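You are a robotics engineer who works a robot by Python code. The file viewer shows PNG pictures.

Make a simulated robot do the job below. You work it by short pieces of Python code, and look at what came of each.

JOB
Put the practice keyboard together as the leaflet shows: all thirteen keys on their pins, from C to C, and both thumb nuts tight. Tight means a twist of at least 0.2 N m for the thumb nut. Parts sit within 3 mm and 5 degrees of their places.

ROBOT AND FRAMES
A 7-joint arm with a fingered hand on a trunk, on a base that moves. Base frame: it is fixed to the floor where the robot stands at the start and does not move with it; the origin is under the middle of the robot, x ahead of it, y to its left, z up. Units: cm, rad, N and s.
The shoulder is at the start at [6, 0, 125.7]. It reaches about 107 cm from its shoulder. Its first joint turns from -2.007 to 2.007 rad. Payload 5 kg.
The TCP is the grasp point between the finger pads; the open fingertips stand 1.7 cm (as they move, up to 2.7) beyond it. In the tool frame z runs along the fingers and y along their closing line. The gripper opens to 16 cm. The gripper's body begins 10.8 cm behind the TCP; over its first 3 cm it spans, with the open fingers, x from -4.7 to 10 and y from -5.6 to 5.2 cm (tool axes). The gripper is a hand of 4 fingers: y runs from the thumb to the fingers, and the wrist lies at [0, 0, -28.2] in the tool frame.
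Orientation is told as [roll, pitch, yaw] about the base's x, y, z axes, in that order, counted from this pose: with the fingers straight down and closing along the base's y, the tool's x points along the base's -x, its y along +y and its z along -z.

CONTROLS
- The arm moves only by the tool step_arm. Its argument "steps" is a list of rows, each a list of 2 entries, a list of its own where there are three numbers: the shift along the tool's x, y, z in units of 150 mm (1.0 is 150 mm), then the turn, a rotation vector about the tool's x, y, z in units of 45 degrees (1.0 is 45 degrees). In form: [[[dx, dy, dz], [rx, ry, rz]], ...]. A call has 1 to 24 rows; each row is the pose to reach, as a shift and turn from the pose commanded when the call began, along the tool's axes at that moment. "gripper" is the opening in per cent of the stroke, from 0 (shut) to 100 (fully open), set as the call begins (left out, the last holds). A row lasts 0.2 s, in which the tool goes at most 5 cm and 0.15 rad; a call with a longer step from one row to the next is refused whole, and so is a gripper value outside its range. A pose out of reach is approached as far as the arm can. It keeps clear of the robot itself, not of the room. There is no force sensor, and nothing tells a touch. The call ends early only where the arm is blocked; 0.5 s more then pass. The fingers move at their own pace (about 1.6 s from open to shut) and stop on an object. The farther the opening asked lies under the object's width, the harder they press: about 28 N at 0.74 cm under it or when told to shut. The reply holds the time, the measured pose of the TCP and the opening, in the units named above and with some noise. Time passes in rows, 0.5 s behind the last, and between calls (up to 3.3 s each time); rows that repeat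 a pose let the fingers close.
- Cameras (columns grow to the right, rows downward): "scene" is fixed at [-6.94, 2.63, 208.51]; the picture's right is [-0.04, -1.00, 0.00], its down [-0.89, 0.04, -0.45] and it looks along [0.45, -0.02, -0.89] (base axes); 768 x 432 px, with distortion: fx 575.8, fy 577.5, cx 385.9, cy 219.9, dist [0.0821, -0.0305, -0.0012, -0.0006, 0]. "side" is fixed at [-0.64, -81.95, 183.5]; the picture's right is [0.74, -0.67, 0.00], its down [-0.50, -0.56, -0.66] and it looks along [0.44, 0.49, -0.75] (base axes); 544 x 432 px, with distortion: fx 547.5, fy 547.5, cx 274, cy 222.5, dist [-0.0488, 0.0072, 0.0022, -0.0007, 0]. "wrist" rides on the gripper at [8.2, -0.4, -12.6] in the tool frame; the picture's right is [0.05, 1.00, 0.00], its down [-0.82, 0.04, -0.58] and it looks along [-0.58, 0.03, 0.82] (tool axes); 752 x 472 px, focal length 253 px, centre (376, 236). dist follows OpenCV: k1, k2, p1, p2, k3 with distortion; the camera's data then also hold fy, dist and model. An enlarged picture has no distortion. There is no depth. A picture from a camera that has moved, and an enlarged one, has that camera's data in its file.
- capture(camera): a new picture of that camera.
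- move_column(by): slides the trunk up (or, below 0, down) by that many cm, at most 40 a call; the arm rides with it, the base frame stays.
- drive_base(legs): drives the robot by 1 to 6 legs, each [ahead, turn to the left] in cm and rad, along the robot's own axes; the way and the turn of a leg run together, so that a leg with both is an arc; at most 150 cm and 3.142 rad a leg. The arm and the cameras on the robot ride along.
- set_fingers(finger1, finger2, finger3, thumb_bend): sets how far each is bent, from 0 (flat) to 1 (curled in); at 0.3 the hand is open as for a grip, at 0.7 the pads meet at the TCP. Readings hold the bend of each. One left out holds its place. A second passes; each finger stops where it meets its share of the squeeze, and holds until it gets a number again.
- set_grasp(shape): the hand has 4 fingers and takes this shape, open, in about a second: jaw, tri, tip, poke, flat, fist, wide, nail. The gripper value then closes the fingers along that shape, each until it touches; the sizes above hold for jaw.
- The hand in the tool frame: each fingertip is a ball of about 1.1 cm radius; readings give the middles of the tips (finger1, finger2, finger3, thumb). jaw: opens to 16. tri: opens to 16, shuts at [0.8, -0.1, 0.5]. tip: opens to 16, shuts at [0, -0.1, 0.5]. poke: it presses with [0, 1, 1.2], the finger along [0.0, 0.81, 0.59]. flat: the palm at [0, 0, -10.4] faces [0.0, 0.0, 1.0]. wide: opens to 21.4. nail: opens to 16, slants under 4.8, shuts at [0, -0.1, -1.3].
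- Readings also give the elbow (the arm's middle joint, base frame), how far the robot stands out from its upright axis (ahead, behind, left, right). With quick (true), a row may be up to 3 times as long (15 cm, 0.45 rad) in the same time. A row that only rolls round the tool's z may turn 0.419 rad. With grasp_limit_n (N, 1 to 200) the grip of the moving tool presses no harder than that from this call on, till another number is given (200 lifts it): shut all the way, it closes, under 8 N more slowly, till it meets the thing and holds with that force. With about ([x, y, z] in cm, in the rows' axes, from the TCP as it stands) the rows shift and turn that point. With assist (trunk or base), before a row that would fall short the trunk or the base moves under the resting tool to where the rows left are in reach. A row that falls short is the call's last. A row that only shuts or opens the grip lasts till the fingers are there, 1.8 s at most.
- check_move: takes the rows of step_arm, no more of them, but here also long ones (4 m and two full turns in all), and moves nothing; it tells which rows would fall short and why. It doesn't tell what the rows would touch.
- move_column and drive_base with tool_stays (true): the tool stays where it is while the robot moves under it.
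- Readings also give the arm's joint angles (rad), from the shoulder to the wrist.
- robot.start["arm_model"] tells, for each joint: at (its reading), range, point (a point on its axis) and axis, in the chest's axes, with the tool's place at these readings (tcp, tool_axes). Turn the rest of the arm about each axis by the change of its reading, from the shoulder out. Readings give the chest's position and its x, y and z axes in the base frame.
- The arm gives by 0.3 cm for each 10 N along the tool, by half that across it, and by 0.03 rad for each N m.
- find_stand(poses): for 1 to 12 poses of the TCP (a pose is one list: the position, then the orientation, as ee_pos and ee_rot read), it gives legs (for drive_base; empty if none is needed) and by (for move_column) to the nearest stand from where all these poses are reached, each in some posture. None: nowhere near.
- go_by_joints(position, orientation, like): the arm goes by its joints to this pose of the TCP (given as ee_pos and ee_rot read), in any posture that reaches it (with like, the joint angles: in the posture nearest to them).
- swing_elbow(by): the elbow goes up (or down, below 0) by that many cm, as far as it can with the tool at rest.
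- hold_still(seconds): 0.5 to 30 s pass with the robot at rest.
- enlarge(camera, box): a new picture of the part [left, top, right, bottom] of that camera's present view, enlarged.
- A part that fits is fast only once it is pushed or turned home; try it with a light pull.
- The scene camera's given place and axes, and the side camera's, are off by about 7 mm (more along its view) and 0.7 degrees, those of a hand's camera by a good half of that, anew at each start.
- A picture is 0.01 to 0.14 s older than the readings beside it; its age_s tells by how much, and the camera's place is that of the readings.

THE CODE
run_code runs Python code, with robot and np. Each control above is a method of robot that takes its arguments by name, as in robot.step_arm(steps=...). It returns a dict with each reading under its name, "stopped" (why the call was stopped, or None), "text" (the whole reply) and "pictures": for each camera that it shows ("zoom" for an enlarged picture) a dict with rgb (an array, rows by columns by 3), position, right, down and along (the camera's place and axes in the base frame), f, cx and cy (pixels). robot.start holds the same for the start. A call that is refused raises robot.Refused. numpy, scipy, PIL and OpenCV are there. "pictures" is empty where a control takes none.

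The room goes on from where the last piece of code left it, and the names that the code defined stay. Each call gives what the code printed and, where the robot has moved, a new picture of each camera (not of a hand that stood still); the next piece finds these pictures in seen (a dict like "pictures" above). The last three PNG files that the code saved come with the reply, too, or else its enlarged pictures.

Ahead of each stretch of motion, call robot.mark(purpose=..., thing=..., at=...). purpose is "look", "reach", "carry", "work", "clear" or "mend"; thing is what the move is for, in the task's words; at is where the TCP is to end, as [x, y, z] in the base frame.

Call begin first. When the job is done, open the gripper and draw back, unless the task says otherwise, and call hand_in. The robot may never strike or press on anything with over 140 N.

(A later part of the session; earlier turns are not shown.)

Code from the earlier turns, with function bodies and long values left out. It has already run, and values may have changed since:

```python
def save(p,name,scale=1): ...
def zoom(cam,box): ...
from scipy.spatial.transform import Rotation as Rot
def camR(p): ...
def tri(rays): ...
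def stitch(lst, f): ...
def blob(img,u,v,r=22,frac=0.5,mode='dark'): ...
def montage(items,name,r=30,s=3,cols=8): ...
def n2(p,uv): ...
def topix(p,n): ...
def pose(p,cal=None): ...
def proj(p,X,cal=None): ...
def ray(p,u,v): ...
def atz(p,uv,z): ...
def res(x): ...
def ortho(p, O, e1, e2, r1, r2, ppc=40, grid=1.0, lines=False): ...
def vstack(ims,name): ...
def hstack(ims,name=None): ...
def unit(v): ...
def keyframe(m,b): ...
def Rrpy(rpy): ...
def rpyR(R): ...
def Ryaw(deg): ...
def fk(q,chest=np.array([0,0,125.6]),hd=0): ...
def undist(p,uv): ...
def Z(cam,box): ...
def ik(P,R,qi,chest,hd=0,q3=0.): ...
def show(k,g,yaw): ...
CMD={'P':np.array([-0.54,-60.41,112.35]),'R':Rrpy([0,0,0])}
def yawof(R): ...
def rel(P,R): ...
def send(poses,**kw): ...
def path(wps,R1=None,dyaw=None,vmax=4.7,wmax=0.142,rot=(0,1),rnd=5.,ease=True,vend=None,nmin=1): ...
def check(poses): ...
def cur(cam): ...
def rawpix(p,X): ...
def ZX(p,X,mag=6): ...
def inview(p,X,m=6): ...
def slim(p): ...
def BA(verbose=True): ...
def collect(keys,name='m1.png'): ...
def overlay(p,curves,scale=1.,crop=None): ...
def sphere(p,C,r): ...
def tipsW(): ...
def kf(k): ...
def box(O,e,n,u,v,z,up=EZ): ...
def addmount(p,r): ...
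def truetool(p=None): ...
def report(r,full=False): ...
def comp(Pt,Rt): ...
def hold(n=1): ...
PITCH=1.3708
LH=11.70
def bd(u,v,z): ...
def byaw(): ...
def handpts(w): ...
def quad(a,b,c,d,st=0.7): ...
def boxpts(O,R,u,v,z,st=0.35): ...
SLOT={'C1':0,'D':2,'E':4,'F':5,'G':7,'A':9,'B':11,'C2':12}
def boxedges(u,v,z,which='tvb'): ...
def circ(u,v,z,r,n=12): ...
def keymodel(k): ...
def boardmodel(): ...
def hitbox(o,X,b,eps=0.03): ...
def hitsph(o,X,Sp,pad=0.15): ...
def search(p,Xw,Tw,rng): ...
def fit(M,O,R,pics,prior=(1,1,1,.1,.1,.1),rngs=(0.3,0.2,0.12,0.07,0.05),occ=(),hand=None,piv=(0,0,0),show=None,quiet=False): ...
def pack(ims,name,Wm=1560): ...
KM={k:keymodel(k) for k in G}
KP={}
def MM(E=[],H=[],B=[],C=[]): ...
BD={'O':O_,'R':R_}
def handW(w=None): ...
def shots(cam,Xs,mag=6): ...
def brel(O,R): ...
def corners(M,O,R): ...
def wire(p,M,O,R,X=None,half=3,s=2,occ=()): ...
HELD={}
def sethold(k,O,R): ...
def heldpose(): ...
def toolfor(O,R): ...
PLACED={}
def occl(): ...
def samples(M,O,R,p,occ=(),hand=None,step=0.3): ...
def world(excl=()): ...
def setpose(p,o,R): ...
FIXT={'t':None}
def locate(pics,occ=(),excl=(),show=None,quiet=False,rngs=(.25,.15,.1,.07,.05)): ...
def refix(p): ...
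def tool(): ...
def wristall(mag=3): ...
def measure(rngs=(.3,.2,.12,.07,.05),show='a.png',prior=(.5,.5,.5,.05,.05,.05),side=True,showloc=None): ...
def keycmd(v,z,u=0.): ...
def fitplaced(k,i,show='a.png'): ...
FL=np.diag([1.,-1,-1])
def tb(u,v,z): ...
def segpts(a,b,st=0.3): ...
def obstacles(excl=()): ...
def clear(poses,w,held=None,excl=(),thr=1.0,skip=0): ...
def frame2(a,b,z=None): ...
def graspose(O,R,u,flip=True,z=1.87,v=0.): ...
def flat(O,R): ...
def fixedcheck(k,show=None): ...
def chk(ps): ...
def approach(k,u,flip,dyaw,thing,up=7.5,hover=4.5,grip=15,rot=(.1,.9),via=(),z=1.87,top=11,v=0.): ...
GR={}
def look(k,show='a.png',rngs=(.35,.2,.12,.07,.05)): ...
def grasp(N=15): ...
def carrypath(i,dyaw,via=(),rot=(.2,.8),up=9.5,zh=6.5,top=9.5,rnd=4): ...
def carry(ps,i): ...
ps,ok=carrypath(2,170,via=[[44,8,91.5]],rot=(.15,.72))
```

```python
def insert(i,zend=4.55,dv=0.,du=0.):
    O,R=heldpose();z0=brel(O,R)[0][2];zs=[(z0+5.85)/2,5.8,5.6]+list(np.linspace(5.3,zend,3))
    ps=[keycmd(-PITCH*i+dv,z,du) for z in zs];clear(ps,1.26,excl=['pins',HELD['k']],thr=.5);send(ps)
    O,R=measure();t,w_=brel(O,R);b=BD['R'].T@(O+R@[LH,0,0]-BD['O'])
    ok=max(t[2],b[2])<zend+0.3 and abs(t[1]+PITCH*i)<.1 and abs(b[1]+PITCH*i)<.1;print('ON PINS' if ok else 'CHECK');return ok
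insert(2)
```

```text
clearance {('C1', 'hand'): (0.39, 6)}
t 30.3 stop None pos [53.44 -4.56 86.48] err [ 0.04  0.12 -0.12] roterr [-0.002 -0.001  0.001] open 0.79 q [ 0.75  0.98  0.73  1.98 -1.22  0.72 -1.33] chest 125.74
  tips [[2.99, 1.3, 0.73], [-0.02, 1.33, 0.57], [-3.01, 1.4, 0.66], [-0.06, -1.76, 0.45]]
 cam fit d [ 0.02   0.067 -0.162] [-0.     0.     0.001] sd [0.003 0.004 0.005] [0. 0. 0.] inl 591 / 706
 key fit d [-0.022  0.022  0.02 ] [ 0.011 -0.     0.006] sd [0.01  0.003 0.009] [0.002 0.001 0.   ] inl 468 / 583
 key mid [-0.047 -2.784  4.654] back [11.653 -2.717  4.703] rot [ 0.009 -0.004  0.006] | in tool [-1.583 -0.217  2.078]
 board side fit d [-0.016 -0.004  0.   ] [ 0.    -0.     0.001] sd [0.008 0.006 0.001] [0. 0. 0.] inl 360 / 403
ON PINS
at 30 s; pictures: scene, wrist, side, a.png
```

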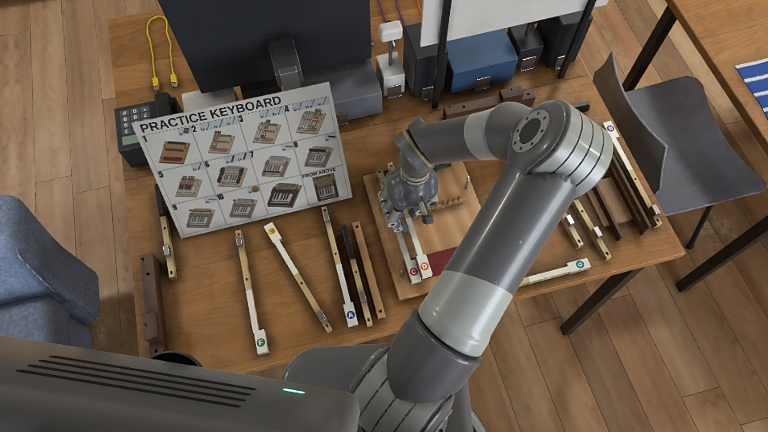

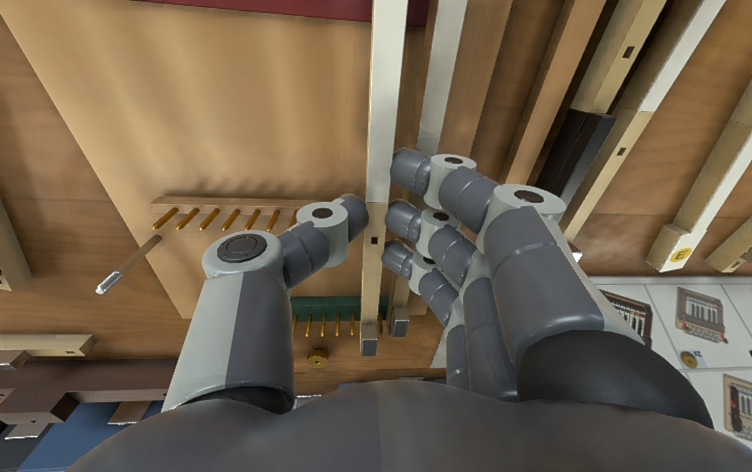

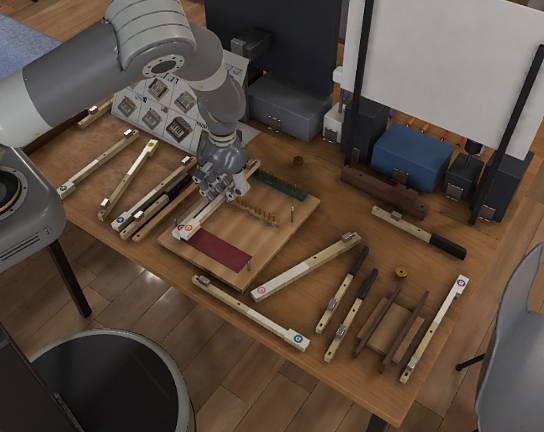

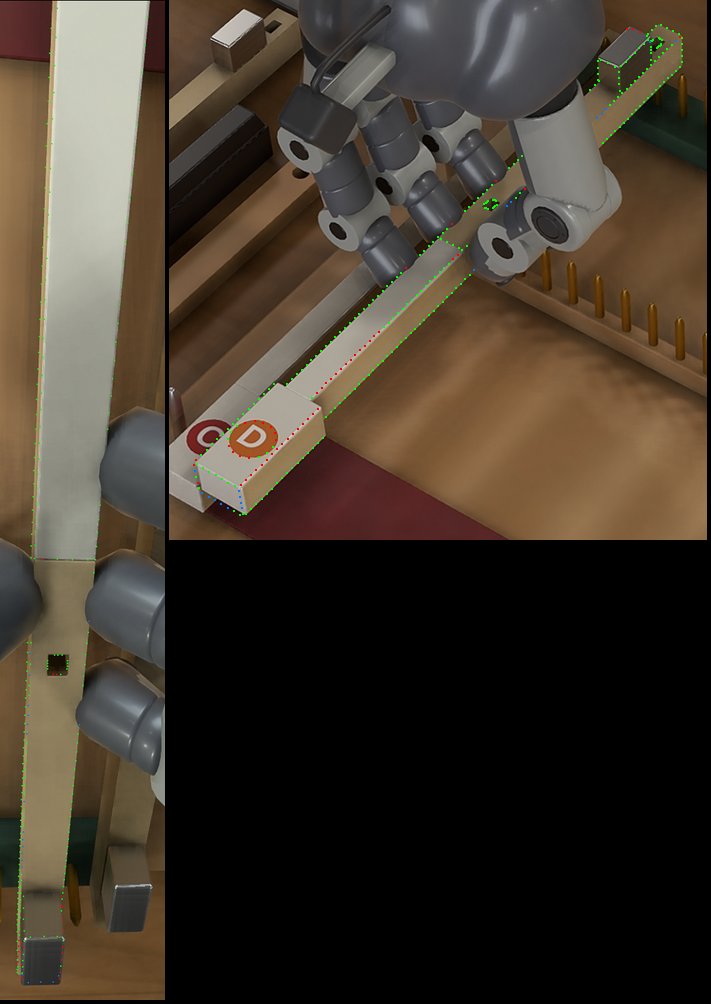

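```python
def release(i,grip=13):
    robot.mark(purpose='clear',thing=GR['thing'],at=list(CMD['P']+[0,0,7]));send(hold(1),gripper=grip)
    k=HELD['k'];fitplaced(k,i,show='c.png');t,w_=brel(*PLACED[k]);HELD.clear()
    if abs(t[2]-2.98)>.12 or abs(w_[1])>.012: raise RuntimeError('not seated')
release(2)
approach('E',1.55,True,17,'E key',z=2.12)
```

```text
t 31.4 stop None pos [53.44 -4.61 86.5 ] err [ 0.04  0.07 -0.11] roterr [-0.003 -0.002 -0.001] open 1.96 q [ 0.75  0.98  0.73  1.98 -1.22  0.72 -1.33] chest 125.74
  tips [[3.05, 2.12, 0.7], [-0.07, 2.11, 0.62], [-2.93, 2.09, 0.7], [0.09, -2.27, 0.42]]
fit d [-0.013 -0.015  0.022] [-0.004 -0.001  0.005] sd [0.01  0.003 0.009] [0.002 0.001 0.   ] inl 487 / 600
placed D [-0.011 -0.022  3.002] [-0.004 -0.001  0.005]
clearance {('C1', 'hand'): (0.88, 1), ('pins', 'hand'): (0.75, 1), ('studs', 'hand'): (0.96, 1)}
11 every row is in reach
t 34.0 stop None pos [37.77 19.43 86.41] err [ 0.06  0.04 -0.12] roterr [-0.003  0.008 -0.003] open 2.3 q [ 0.16  0.88  0.71  2.31 -1.5   0.57 -0.56] chest 125.75
  tips [[3.02, 2.27, 0.68], [0.05, 2.31, 0.59], [-2.97, 2.27, 0.78], [-0.04, -2.45, 0.46]]
 cam fit d [ 0.129  0.1   -0.11 ] [ 0.001 -0.002 -0.   ] sd [0.01  0.006 0.006] [0.001 0.001 0.   ] inl 297 / 409
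 key fit d [-0.027 -0.004 -0.007] [ 0.002 -0.001 -0.   ] sd [0.006 0.003 0.013] [0.002 0.001 0.   ] inl 294 / 377
 true-cmd [-0.038 -0.083 -0.013] [-0.004  0.009 -0.003]
at 34 s; pictures: scene, wrist, side, c.png, a.png
```

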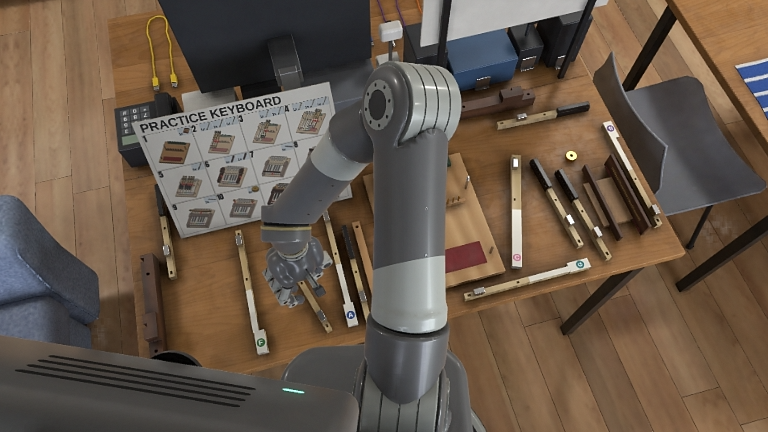

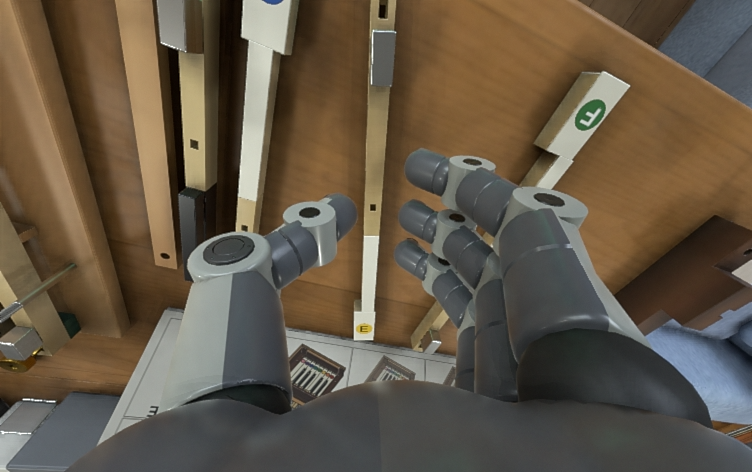

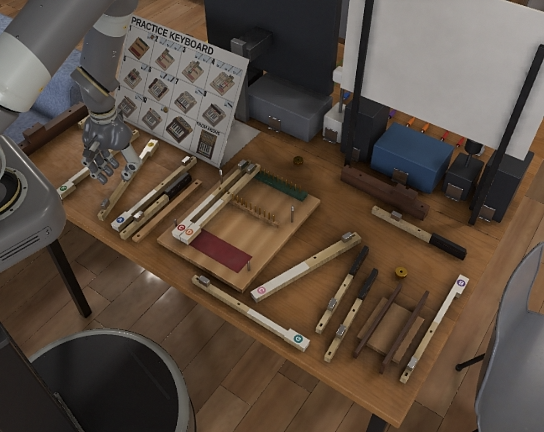

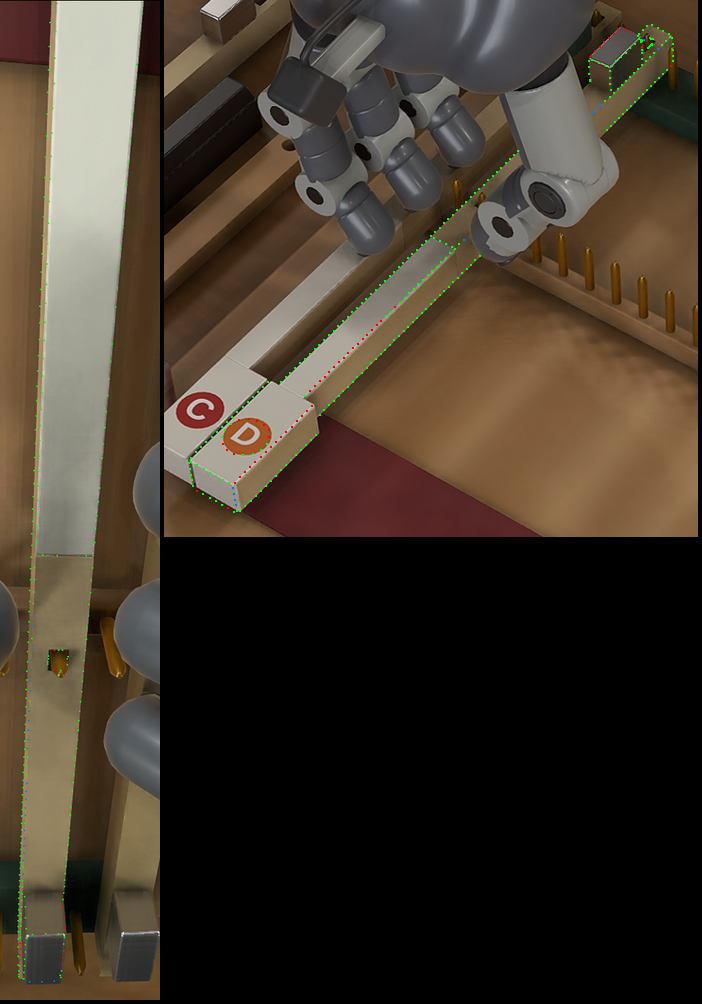

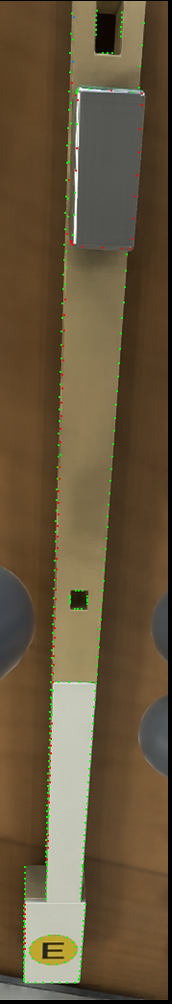

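```python
def send(poses,**kw):
    n=len(poses);cuts=[0]+list(range(n%24 or 24,n+1,24))
    for a_,b_ in zip(cuts[:-1],cuts[1:]):
        part=poses[a_:b_]
        r=robot.step_arm(steps=[rel(P,R) for P,R in part],**kw)
        CMD['P'],CMD['R']=np.array(part[-1][0],float),part[-1][1].copy()
        report(r)
        if r['stopped']: raise RuntimeError('stopped')
    return r
grasp()
ps,ok=carrypath(4,-197,via=[[45,0,91.5]],rot=(.15,.8))
if ok:
    carry(ps,4);measure(rngs=(.5,.4,.3,.2,.12,.07,.05))
```

```text
t 35.0 stop None pos [37.72 19.25 82.13] err [-0.04 -0.23  0.08] roterr [-0.    -0.001  0.004] open 2.32 q [ 0.09  0.97  0.61  2.27 -1.72  0.52 -0.36] chest 125.55
  tips [[3.02, 2.27, 0.68], [0.05, 2.31, 0.59], [-2.97, 2.27, 0.78], [-0.04, -2.45, 0.46]]
t 36.5 stop None pos [37.71 19.26 82.09] err [-0.05 -0.22  0.04] roterr [ 0.001 -0.001  0.004] open 0.86 q [ 0.09  0.97  0.61  2.28 -1.72  0.52 -0.35] chest 125.54
  tips [[2.96, 1.36, 0.61], [0.03, 1.47, 0.58], [-3.08, 1.38, 0.58], [0.01, -1.64, 0.45]]
 cam fit d [-0.021 -0.072  0.04 ] [ 0.001 -0.001 -0.   ] sd [0.011 0.006 0.005] [0.001 0.001 0.   ] inl 211 / 310
 key fit d [0.016 0.06  0.014] [ 0.026 -0.001  0.004] sd [0.01  0.003 0.015] [0.002 0.001 0.   ] inl 297 / 327
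 in tool [-1.552 -0.212  2.134] [-0.069 -0.012 -0.003] true-cmd [-0.05  -0.146  0.001]
clearance {('pins', 'held'): (1.01, 30)}
30 would fall short: row 20, 21, 22, 23, 24 (row 20: joint 7 at its end (1 is at the shoulder); short by 0.3 cm and 1.536 rad; another posture of the arm reaches the last pose; with assist the robot looks for a place from which the rows are in reach)
at 36 s; pictures: scene, wrist, side, a.png
```

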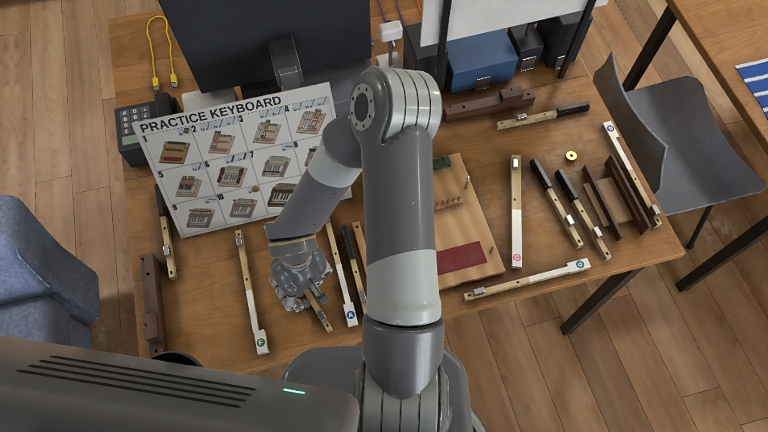

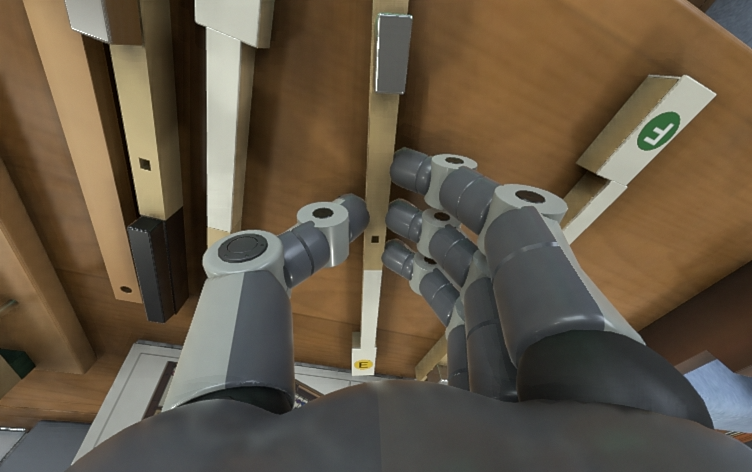

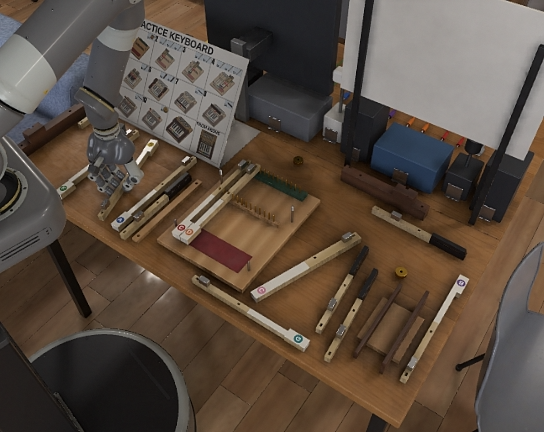

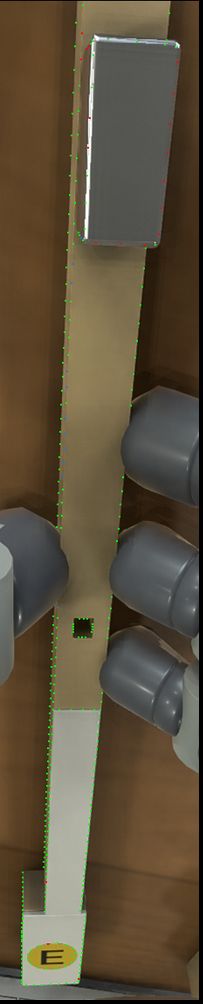

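```python
def rows(ps):
    out=[];prev=np.zeros(3)
    for P,R in ps:
        t,w_=rel(P,R);w_=np.array(w_)*np.pi/4;a=np.linalg.norm(w_)
        if a>1e-6:
            alt=w_*(a-2*np.pi)/a
            if np.linalg.norm(alt-prev)<np.linalg.norm(w_-prev):w_=alt
        prev=w_;out.append([t,list(map(float,w_/(np.pi/4)))])
    return out
def chk(ps):
    idx=np.unique(np.round(np.linspace(0,len(ps)-1,min(24,len(ps)))).astype(int))
    return robot.check_move(steps=rows([ps[i] for i in idx]))['text'].split('\n')[0]
def send(poses,**kw):
    n=len(poses);cuts=[0]+list(range(n%24 or 24,n+1,24))
    for a_,b_ in zip(cuts[:-1],cuts[1:]):
        part=poses[a_:b_]
        r=robot.step_arm(steps=rows(part),**kw)
        CMD['P'],CMD['R']=np.array(part[-1][0],float),part[-1][1].copy()
        report(r)
        if r['stopped']: raise RuntimeError('stopped')
    return r
ps,ok=carrypath(4,-197,via=[[45,0,91.5]],rot=(.12,.85))
if ok:
    carry(ps,4);measure(rngs=(.5,.4,.3,.2,.12,.07,.05))
```

```text
clearance {('pins', 'held'): (1.01, 29)}
29 every row is in reach
t 37.9 stop None pos [38.59 17.78 91.09] err [ 0.23 -0.1   0.03] roterr [-0.    -0.005  0.003] open 0.86 q [ 0.25  0.74  0.77  2.37 -1.37  0.55 -0.23] chest 125.6
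  tips [[2.96, 1.36, 0.61], [0.03, 1.47, 0.58], [-3.08, 1.38, 0.58], [0.01, -1.64, 0.45]]
t 43.1 stop None pos [57.23 -6.65 88.55] err [0.03 0.   0.02] roterr [0.    0.001 0.007] open 0.86 q [ 0.36  0.83  0.33  1.89 -0.8   0.62  1.61] chest 125.65
  tips [[2.96, 1.36, 0.61], [0.03, 1.47, 0.58], [-3.08, 1.38, 0.58], [0.01, -1.64, 0.45]]
 cam fit d [ 0.012 -0.006 -0.044] [-0.001  0.     0.001] sd [0.003 0.003 0.003] [0. 0. 0.] inl 956 / 1187
 key fit d [-0.004 -0.011 -0.005] [0.004 0.003 0.001] sd [0.006 0.002 0.008] [0.002 0.001 0.   ] inl 441 / 566
 key mid [ 0.007 -5.488  6.559] back [11.706 -5.408  6.517] rot [0.006 0.004 0.007] | in tool [-1.56  -0.209  2.14 ]
 board side fit d [-0.02  -0.005  0.   ] [ 0.    -0.     0.001] sd [0.008 0.006 0.001] [0. 0. 0.] inl 344 / 397
at 43 s; pictures: scene, wrist, side, a.png
```

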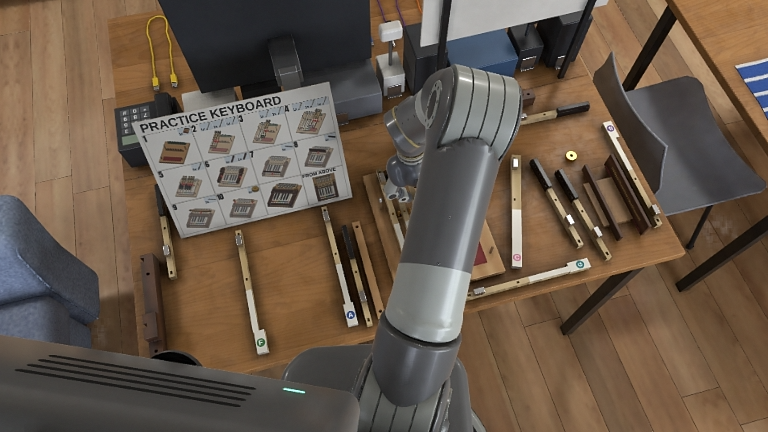

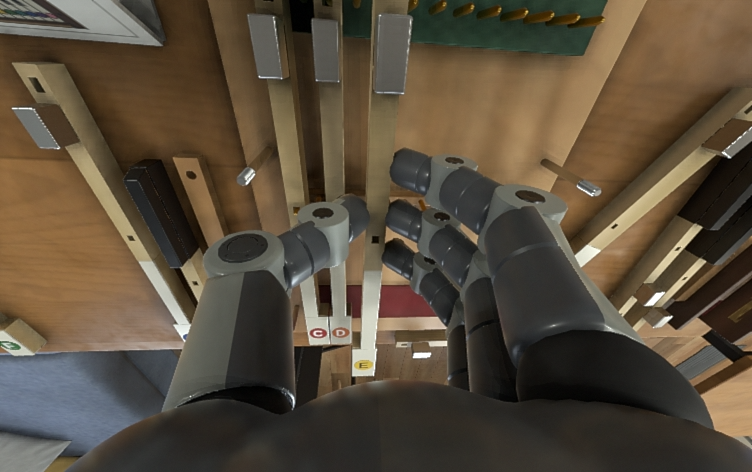

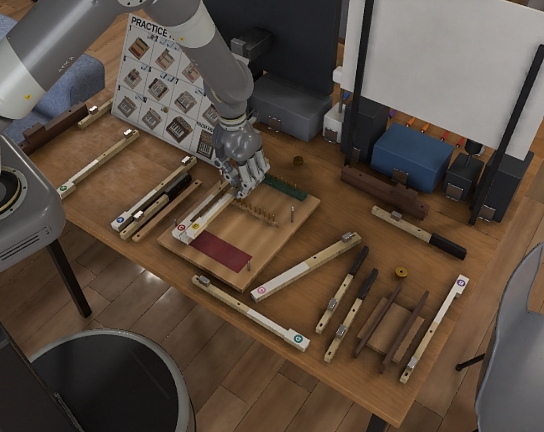

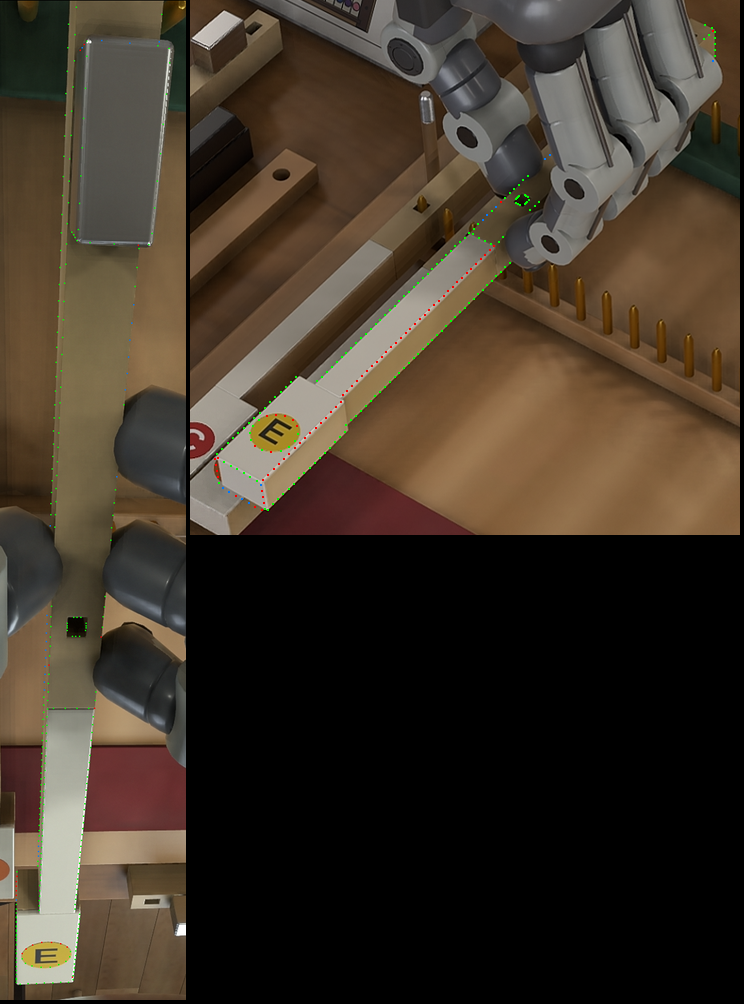

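```python
def keycmd(v,z,u=0.,yaw=0.): return comp(*toolfor(bd(u,v,z),BD['R']@Rot.from_rotvec([0,0,yaw]).as_matrix()))
def headoff(k):
    t,w_=brel(*PLACED[k]);return t[1]+PITCH*SL[k]-15.5*w_[2]
SL=dict(SLOT)
def insert(i,zend=4.5,dv=0.,du=0.,yaw=0.):
    O,R=heldpose();z0=brel(O,R)[0][2];zs=[(z0+5.85)/2,5.8,5.6]+list(np.linspace(5.3,zend,3))
    ps=[keycmd(-PITCH*i+dv,z,du,yaw) for z in zs];clear(ps,1.26,excl=['pins',HELD['k']],thr=.5);send(ps)
    O,R=measure();t,w_=brel(O,R);b=BD['R'].T@(O+R@[LH,0,0]-BD['O']);fr=t[2]+w_[1]*(17 if HELD['k'] in SLOT else 12)
    ok=max(t[2],b[2])<zend+0.3 and abs(t[1]+PITCH*i)<.1 and abs(b[1]+PITCH*i)<.1 and fr<4.72;print('front z',round(fr,2),'ON PINS' if ok else 'CHECK');return ok
print(headoff('D'))
if insert(4,dv=-0.02,yaw=0.004):
    release(4)
    fixedcheck('F')
    approach('F',1.55,True,3,'F key',z=2.12)
```

```text
-0.09524648264968053
clearance {('D', 'hand'): (0.07, 6)}
t 44.6 stop None pos [57.08 -6.78 86.4 ] err [-0.11 -0.12 -0.08] roterr [-0.001  0.002  0.   ] open 0.8 q [ 0.34  0.86  0.3   1.88 -0.81  0.57  1.66] chest 125.65
  tips [[3.05, 1.34, 0.69], [0.03, 1.47, 0.58], [-3.08, 1.38, 0.58], [0.01, -1.64, 0.45]]
 cam fit d [-0.125 -0.081 -0.134] [-0.     0.001  0.001] sd [0.003 0.003 0.004] [0. 0. 0.] inl 815 / 1010
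 key fit d [-0.013 -0.002  0.005] [0.001 0.002 0.004] sd [0.006 0.002 0.008] [0.002 0.001 0.   ] inl 481 / 567
 key mid [-0.039 -5.512  4.493] back [11.661 -5.482  4.475] rot [-0.001  0.002  0.003] | in tool [-1.576 -0.207  2.135]
 board side fit d [-0.021 -0.005  0.   ] [ 0.    -0.     0.001] sd [0.008 0.007 0.001] [0.    0.    0.001] inl 314 / 358
front z 4.52 ON PINS
t 46.1 stop None pos [57.21 -6.98 86.58] err [ 0.02 -0.31  0.09] roterr [-0.002 -0.    -0.003] open 2.16 q [ 0.34  0.86  0.29  1.88 -0.81  0.57  1.66] chest 125.65
  tips [[3.02, 2.17, 0.73], [0.03, 2.11, 0.6], [-2.95, 2.06, 0.7], [-0.01, -2.23, 0.27]]
fit d [ 0.019 -0.036  0.026] [ 0.005 -0.002  0.006] sd [0.005 0.002 0.01 ] [0.002 0.001 0.   ] inl 494 / 585
placed E [ 0.023 -0.026  3.006] [ 0.005 -0.002  0.006]
F fixed cams fit d [ 0.001  0.01  -0.004] [0.001 0.    0.   ] sd [0.007 0.004 0.005] [0.003 0.001 0.   ] inl 739 / 809
clearance {('pins', 'hand'): (0.83, 1), ('D', 'hand'): (0.57, 1)}
13 every row is in reach
t 49.2 stop None pos [42.09 32.75 86.35] err [-0.09 -0.15 -0.18] roterr [-0.005  0.002 -0.004] open 2.34 q [-0.47  0.85  0.34  1.93 -0.8   0.58  2.5 ] chest 125.62
  tips [[2.93, 2.35, 0.71], [-0.01, 2.31, 0.79], [-3.02, 2.33, 0.71], [0.0, -2.55, 0.38]]
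 cam fit d [-0.066 -0.111  0.052] [-0.001 -0.001 -0.   ] sd [0.007 0.013 0.008] [0.001 0.001 0.   ] inl 261 / 362
 key fit d [-0.001  0.021  0.001] [ 0.003 -0.002 -0.   ] sd [0.006 0.003 0.013] [0.002 0.001 0.   ] inl 279 / 360
 true-cmd [-0.054 -0.023 -0.233] [-0.004  0.003 -0.003]
at 49 s; pictures: scene, wrist, side, c.png, a.png
```

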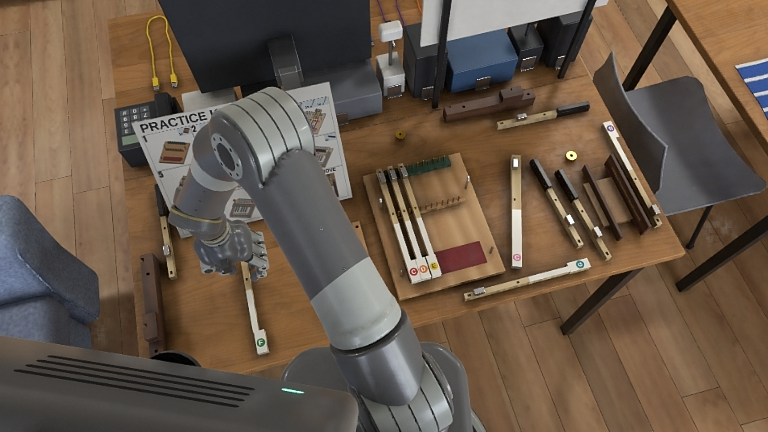

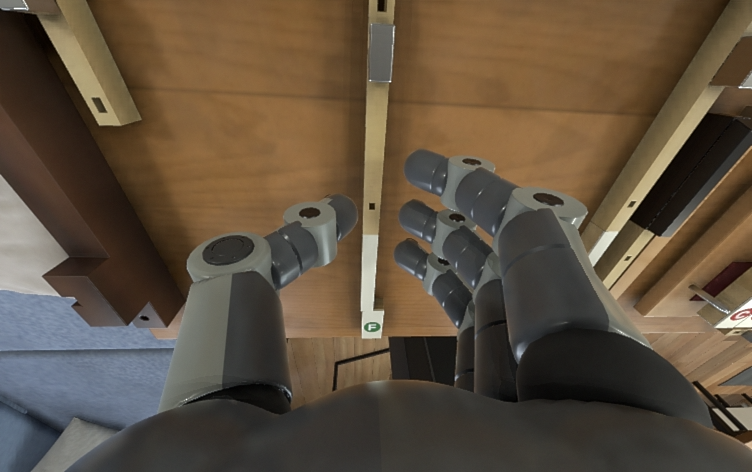

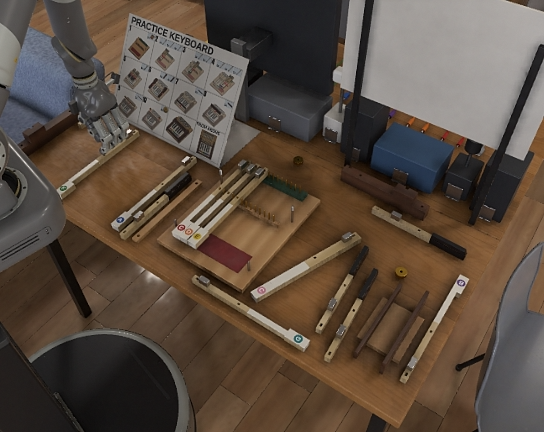

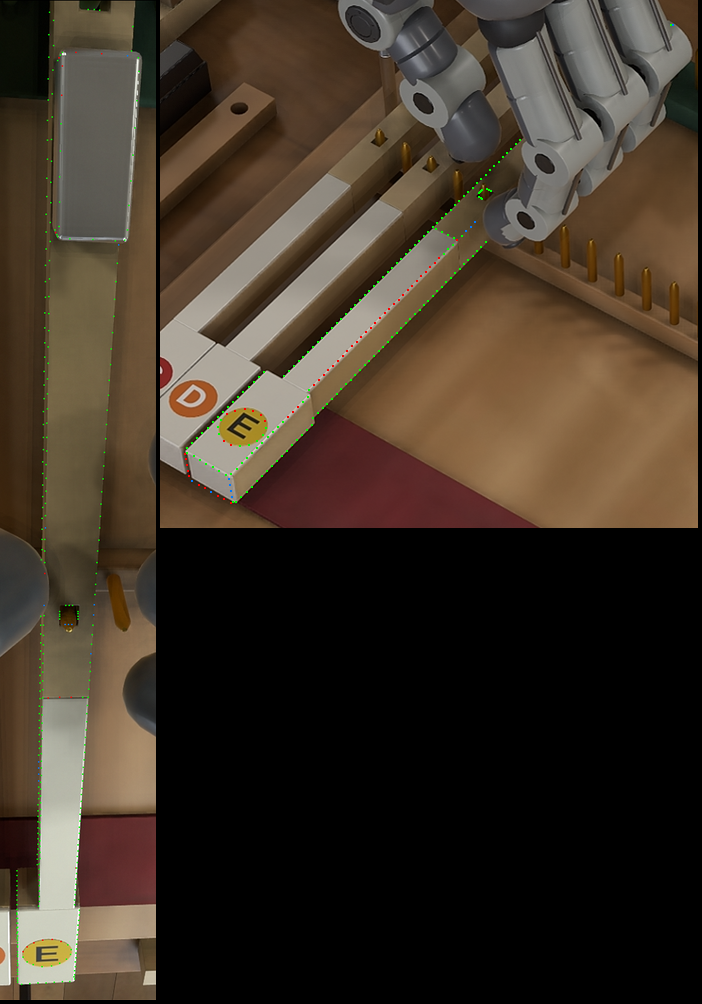

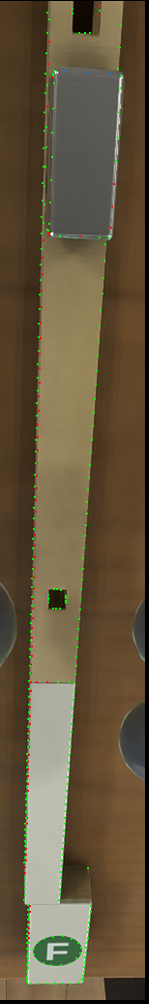

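```python
grasp()
ps,ok=carrypath(5,-3,rot=(.15,.8))
if ok:
    carry(ps,5);measure(rngs=(.5,.4,.3,.2,.12,.07,.05))
```

```text
t 50.2 stop None pos [42.27 32.79 82.07] err [ 0.04 -0.15 -0.2 ] roterr [-0.003 -0.003 -0.   ] open 2.34 q [-0.52  0.94  0.28  1.9  -0.81  0.49  2.55] chest 125.61
  tips [[2.93, 2.35, 0.71], [-0.01, 2.31, 0.79], [-3.02, 2.33, 0.71], [0.0, -2.55, 0.38]]
t 51.7 stop None pos [42.26 32.78 82.08] err [ 0.03 -0.16 -0.19] roterr [-0.003 -0.003 -0.   ] open 0.8 q [-0.52  0.94  0.28  1.9  -0.81  0.49  2.56] chest 125.61
  tips [[2.98, 1.29, 0.63], [-0.03, 1.34, 0.61], [-3.03, 1.24, 0.7], [-0.01, -1.78, 0.45]]
 cam fit d [ 0.052 -0.014  0.104] [ 0.002 -0.002 -0.   ] sd [0.018 0.02  0.009] [0.001 0.001 0.001] inl 128 / 178
 key fit d [-0.002 -0.088 -0.028] [ 0.031 -0.003  0.005] sd [0.008 0.003 0.014] [0.002 0.001 0.   ] inl 303 / 322
 in tool [-1.561 -0.251  2.079] [-0.077  0.001  0.001] true-cmd [-0.024 -0.156 -0.29 ]
clearance {('E', 'held'): (0.29, 14), ('pins', 'held'): (1.01, 14)}
14 every row is in reach
t 55.0 stop None pos [57.41 -8.25 88.42] err [-0.09 -0.22 -0.09] roterr [-0.002 -0.001 -0.001] open 0.8 q [ 0.39  0.83  0.33  1.9  -0.83  0.59  1.63] chest 125.61
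  tips [[2.98, 1.29, 0.63], [-0.03, 1.34, 0.61], [-3.03, 1.24, 0.7], [-0.01, -1.78, 0.45]]
 cam fit d [-0.088 -0.072 -0.003] [-0.001  0.002 -0.001] sd [0.003 0.003 0.003] [0. 0. 0.] inl 911 / 1252
 key fit d [-0.03  -0.017 -0.086] [0.012 0.007 0.   ] sd [0.006 0.002 0.008] [0.002 0.001 0.   ] inl 465 / 559
 key mid [-0.089 -6.974  6.325] back [11.611 -6.972  6.276] rot [0.011 0.004 0.   ] | in tool [-1.603 -0.263  2.164]
 board side fit d [-0.024 -0.006  0.   ] [ 0.    -0.     0.001] sd [0.009 0.007 0.001] [0.    0.    0.001] inl 309 / 355
at 55 s; pictures: scene, wrist, side, a.png
```

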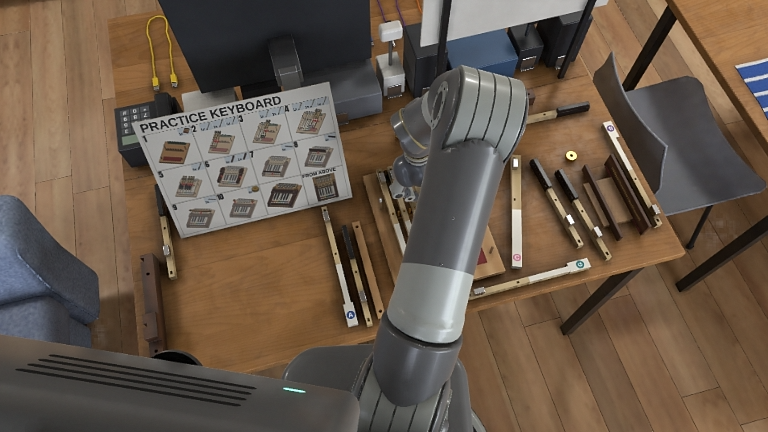

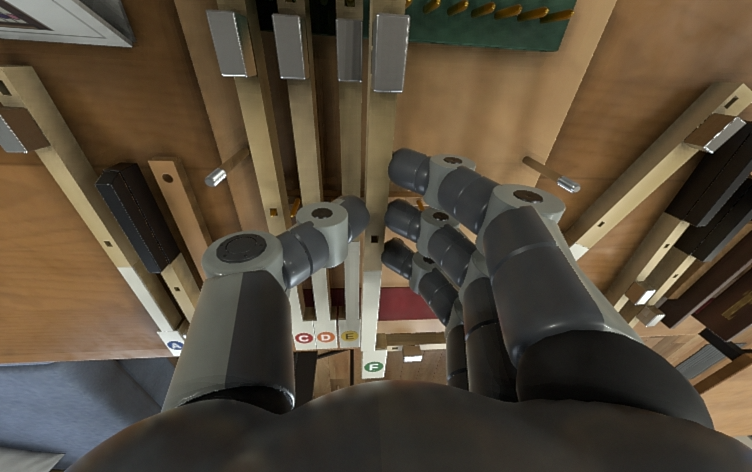

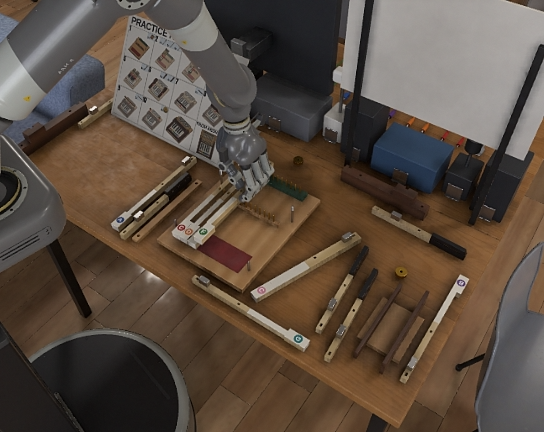

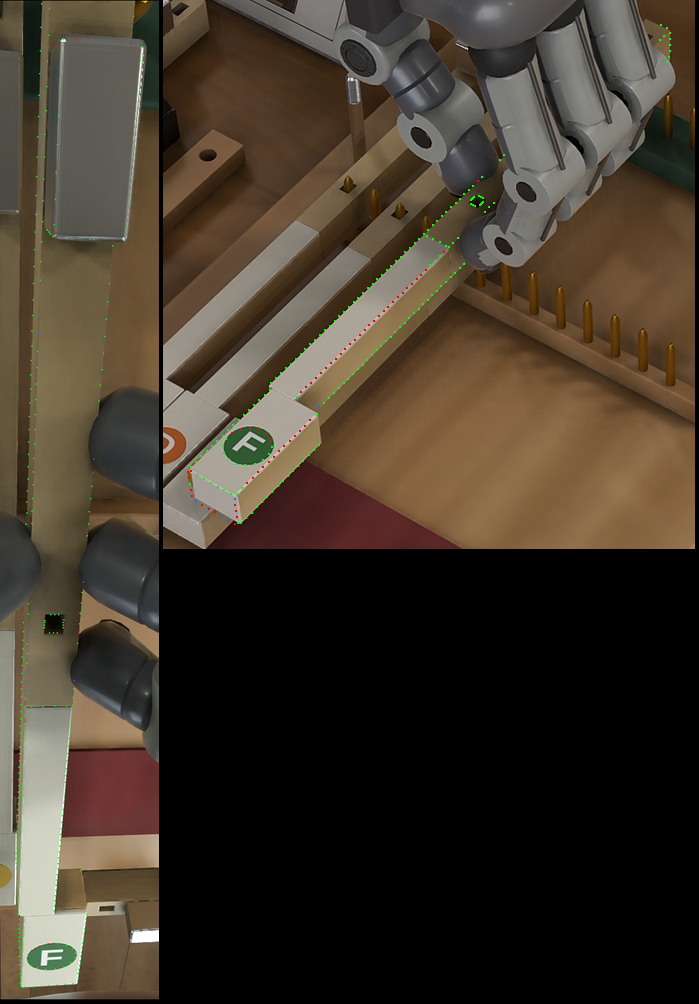

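```python
if insert(5,zend=4.6,dv=-0.02,du=0.04,yaw=0.004):
    release(5)
    fixedcheck('G')
    approach('G',1.55,True,90,'G key',z=2.12)
```

```text
clearance {('E', 'hand'): (0.3, 6)}
t 56.5 stop None pos [57.55 -8.01 86.89] err [-0.04 -0.14  0.1 ] roterr [-0.     0.006 -0.003] open 0.81 q [ 0.36  0.86  0.3   1.88 -0.84  0.57  1.66] chest 125.62
  tips [[2.98, 1.29, 0.63], [-0.03, 1.34, 0.61], [-3.03, 1.24, 0.7], [0.01, -1.69, 0.41]]
 cam fit d [-0.009 -0.082  0.019] [0.001 0.003 0.003] sd [0.003 0.003 0.004] [0. 0. 0.] inl 824 / 1123
 key fit d [ 0.001 -0.014  0.019] [-0.005  0.001  0.001] sd [0.006 0.002 0.009] [0.002 0.001 0.   ] inl 415 / 526
 key mid [ 0.021 -6.812  4.795] back [11.72  -6.815  4.716] rot [-0.004  0.007 -0.   ] | in tool [-1.604 -0.237  2.148]
 board side fit d [-0.023 -0.005  0.   ] [ 0.    -0.     0.001] sd [0.009 0.007 0.001] [0.    0.    0.001] inl 301 / 341
front z 4.91 CHECK
at 57 s; pictures: scene, wrist, side, a.png
```

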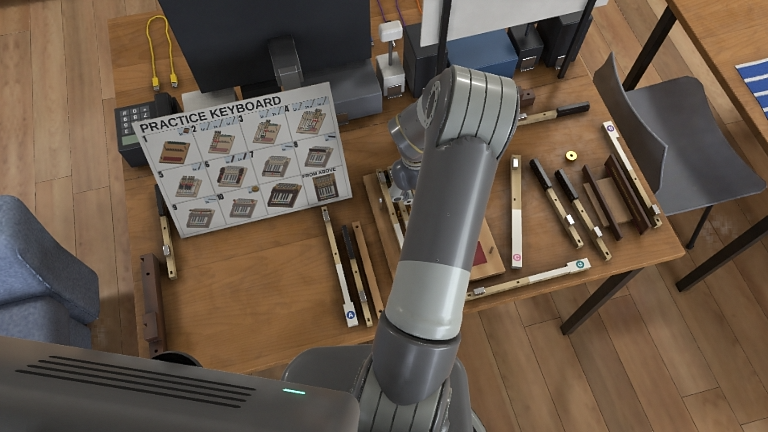

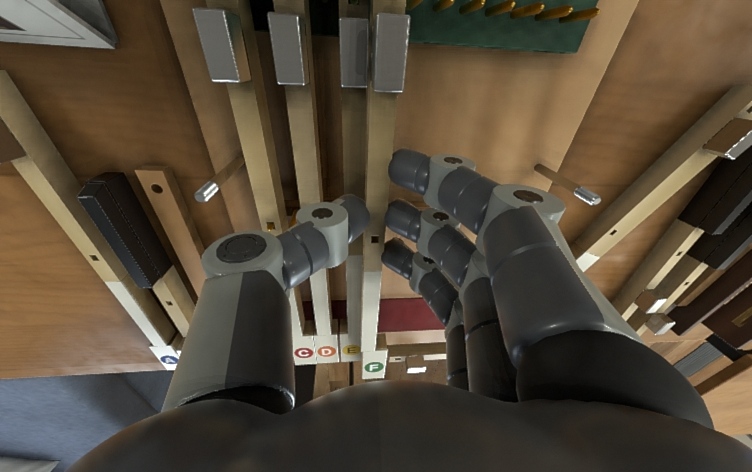

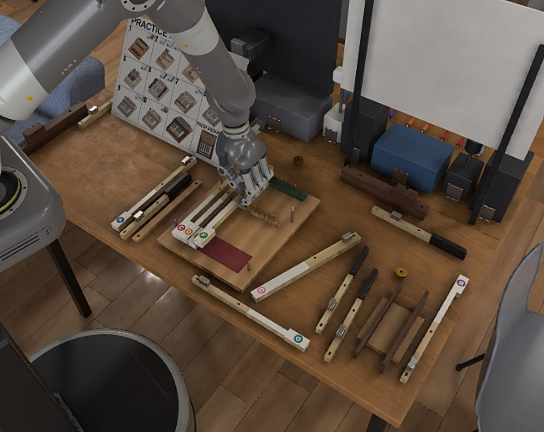

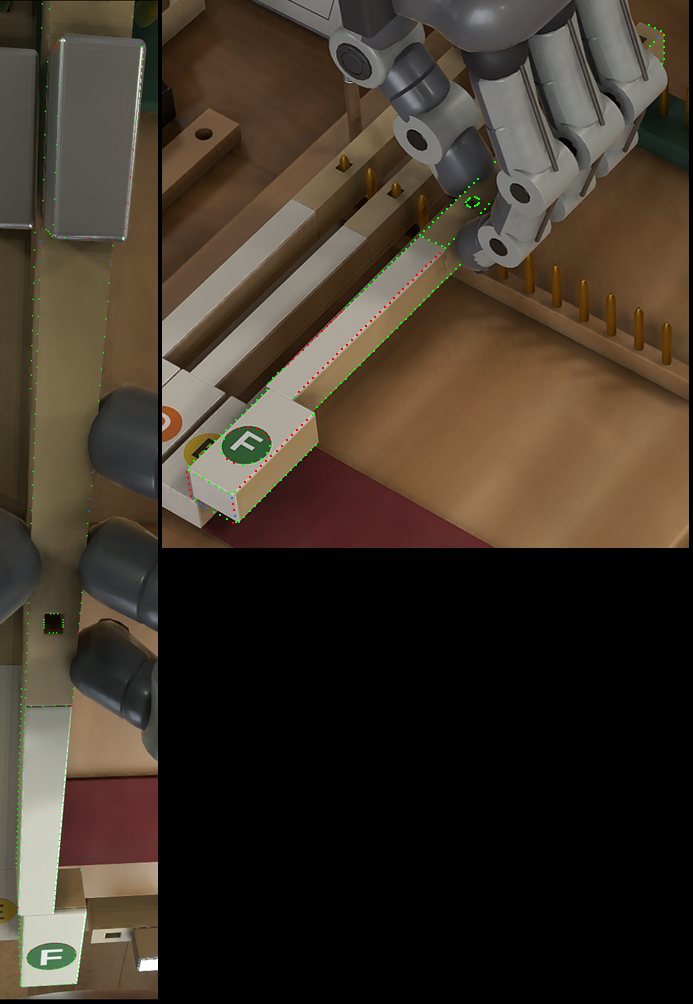

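```python
def nudge(du=0,dv=0,dz=0,roll=0,pitch=0,yaw=0,base=None):
    P,R=base or (CMD['P'],CMD['R'])
    return P+BD['R']@np.array([du,dv,dz]),Rot.from_rotvec(BD['R']@np.array([roll,pitch,yaw])).as_matrix()@R
send([nudge(dv=-0.06,yaw=0.006),nudge(dv=-0.06,yaw=0.006,pitch=-0.015)])
O,R=measure();t,w_=brel(O,R);print('front',t[2]+17*w_[1],'head off',t[1]+5*PITCH-15.5*w_[2])
```

```text
t 57.2 stop None pos [57.46 -7.87 86.89] err [-0.15  0.06  0.1 ] roterr [-0.001  0.003 -0.003] open 0.81 q [ 0.36  0.85  0.29  1.9  -0.84  0.54  1.68] chest 125.62
  tips [[2.98, 1.29, 0.63], [-0.03, 1.34, 0.61], [-3.03, 1.24, 0.7], [0.01, -1.69, 0.41]]
 cam fit d [-0.08   0.087  0.023] [-0.001 -0.005 -0.004] sd [0.003 0.003 0.003] [0. 0. 0.] inl 837 / 1185
 key fit d [0.004 0.018 0.019] [ 0.003  0.007 -0.012] sd [0.006 0.002 0.009] [0.002 0.001 0.   ] inl 410 / 524
 key mid [ 0.041 -6.816  4.789] back [11.741 -6.816  4.736] rot [-0.001  0.005  0.   ] | in tool [-1.612 -0.258  2.127]
 board side fit d [-0.023 -0.005  0.   ] [ 0.    -0.     0.001] sd [0.009 0.007 0.001] [0.    0.    0.001] inl 298 / 340
front 4.867497973436909 head off 0.03790798915242441
at 57 s; pictures: scene, wrist, side, a.png
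```

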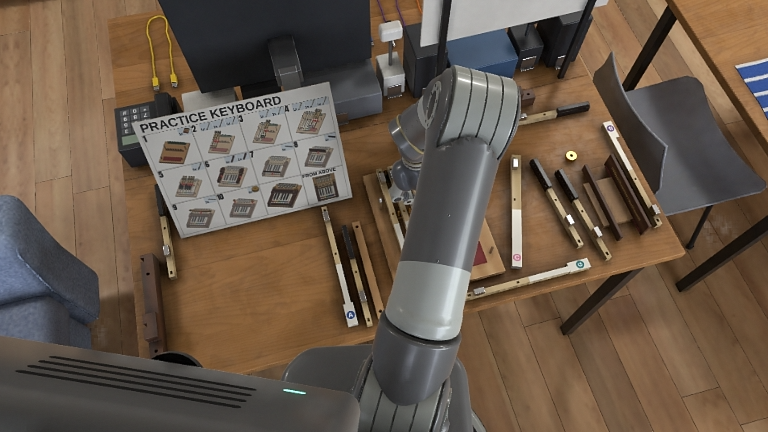

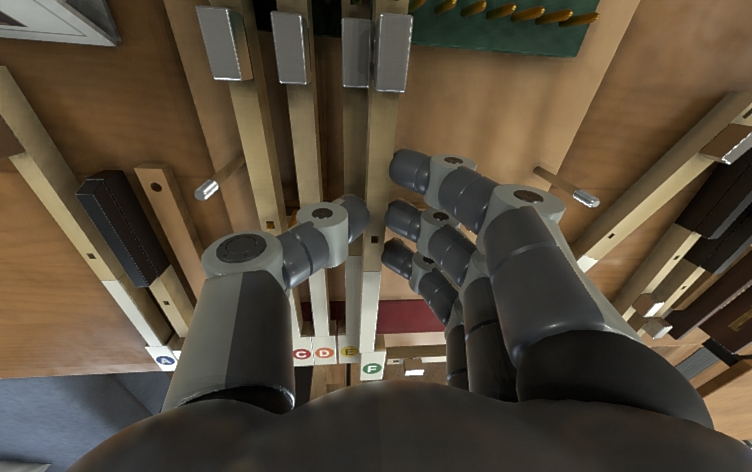

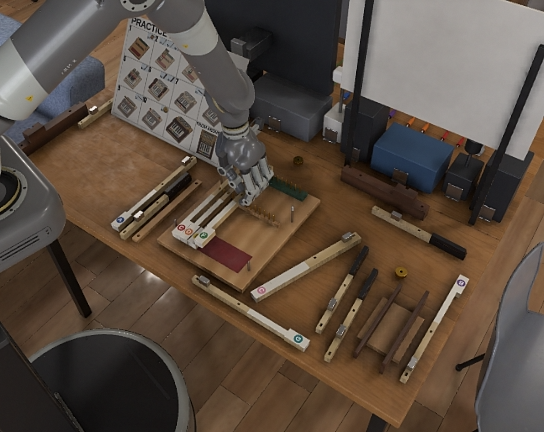

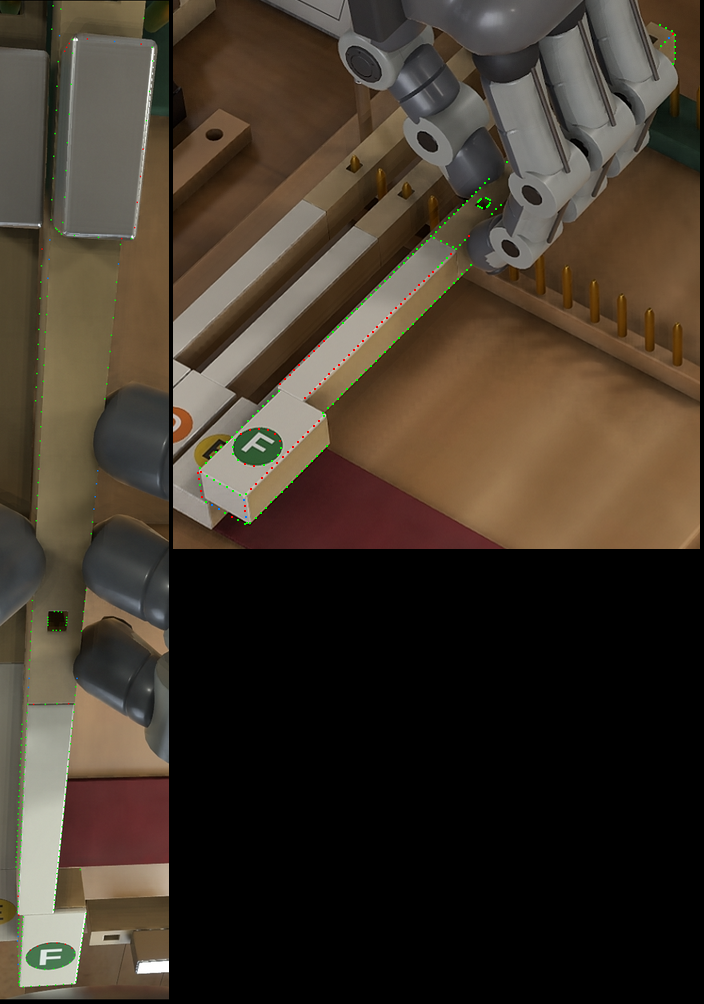

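```python
robot.mark(purpose='carry',thing='F key',at=list(CMD['P']+[0,0,.2]))
send([nudge(dz=.38,pitch=.012),nudge(dz=.38,dv=-.02,pitch=.01),nudge(dz=.25,dv=-.02,pitch=-.006)])
O,R=measure();t,w_=brel(O,R);print('front',t[2]+17*w_[1],'head off',t[1]+5*PITCH-15.5*w_[2])
```

```text
t 58.0 stop None pos [57.47 -8.06 86.93] err [-0.14 -0.11 -0.1 ] roterr [-0.003  0.003 -0.002] open 0.81 q [ 0.35  0.84  0.29  1.9  -0.84  0.53  1.68] chest 125.61
  tips [[2.98, 1.29, 0.63], [-0.03, 1.34, 0.61], [-3.03, 1.24, 0.7], [0.01, -1.69, 0.41]]
 cam fit d [-0.131 -0.082 -0.101] [-0.002 -0.005  0.002] sd [0.003 0.003 0.003] [0. 0. 0.] inl 847 / 1208
 key fit d [-0.009 -0.013 -0.014] [ 0.01  -0.005  0.006] sd [0.006 0.002 0.009] [0.002 0.001 0.   ] inl 436 / 555
 key mid [ 0.078 -6.826  4.938] back [11.778 -6.813  5.028] rot [ 0.008 -0.008  0.001] | in tool [-1.612 -0.263  2.141]
 board side fit d [-0.023 -0.005  0.   ] [ 0.    -0.     0.001] sd [0.009 0.007 0.001] [0.    0.    0.001] inl 303 / 344
front 4.807232279677295 head off 0.010008346665474531
at 58 s; pictures: scene, wrist, side, a.png
```

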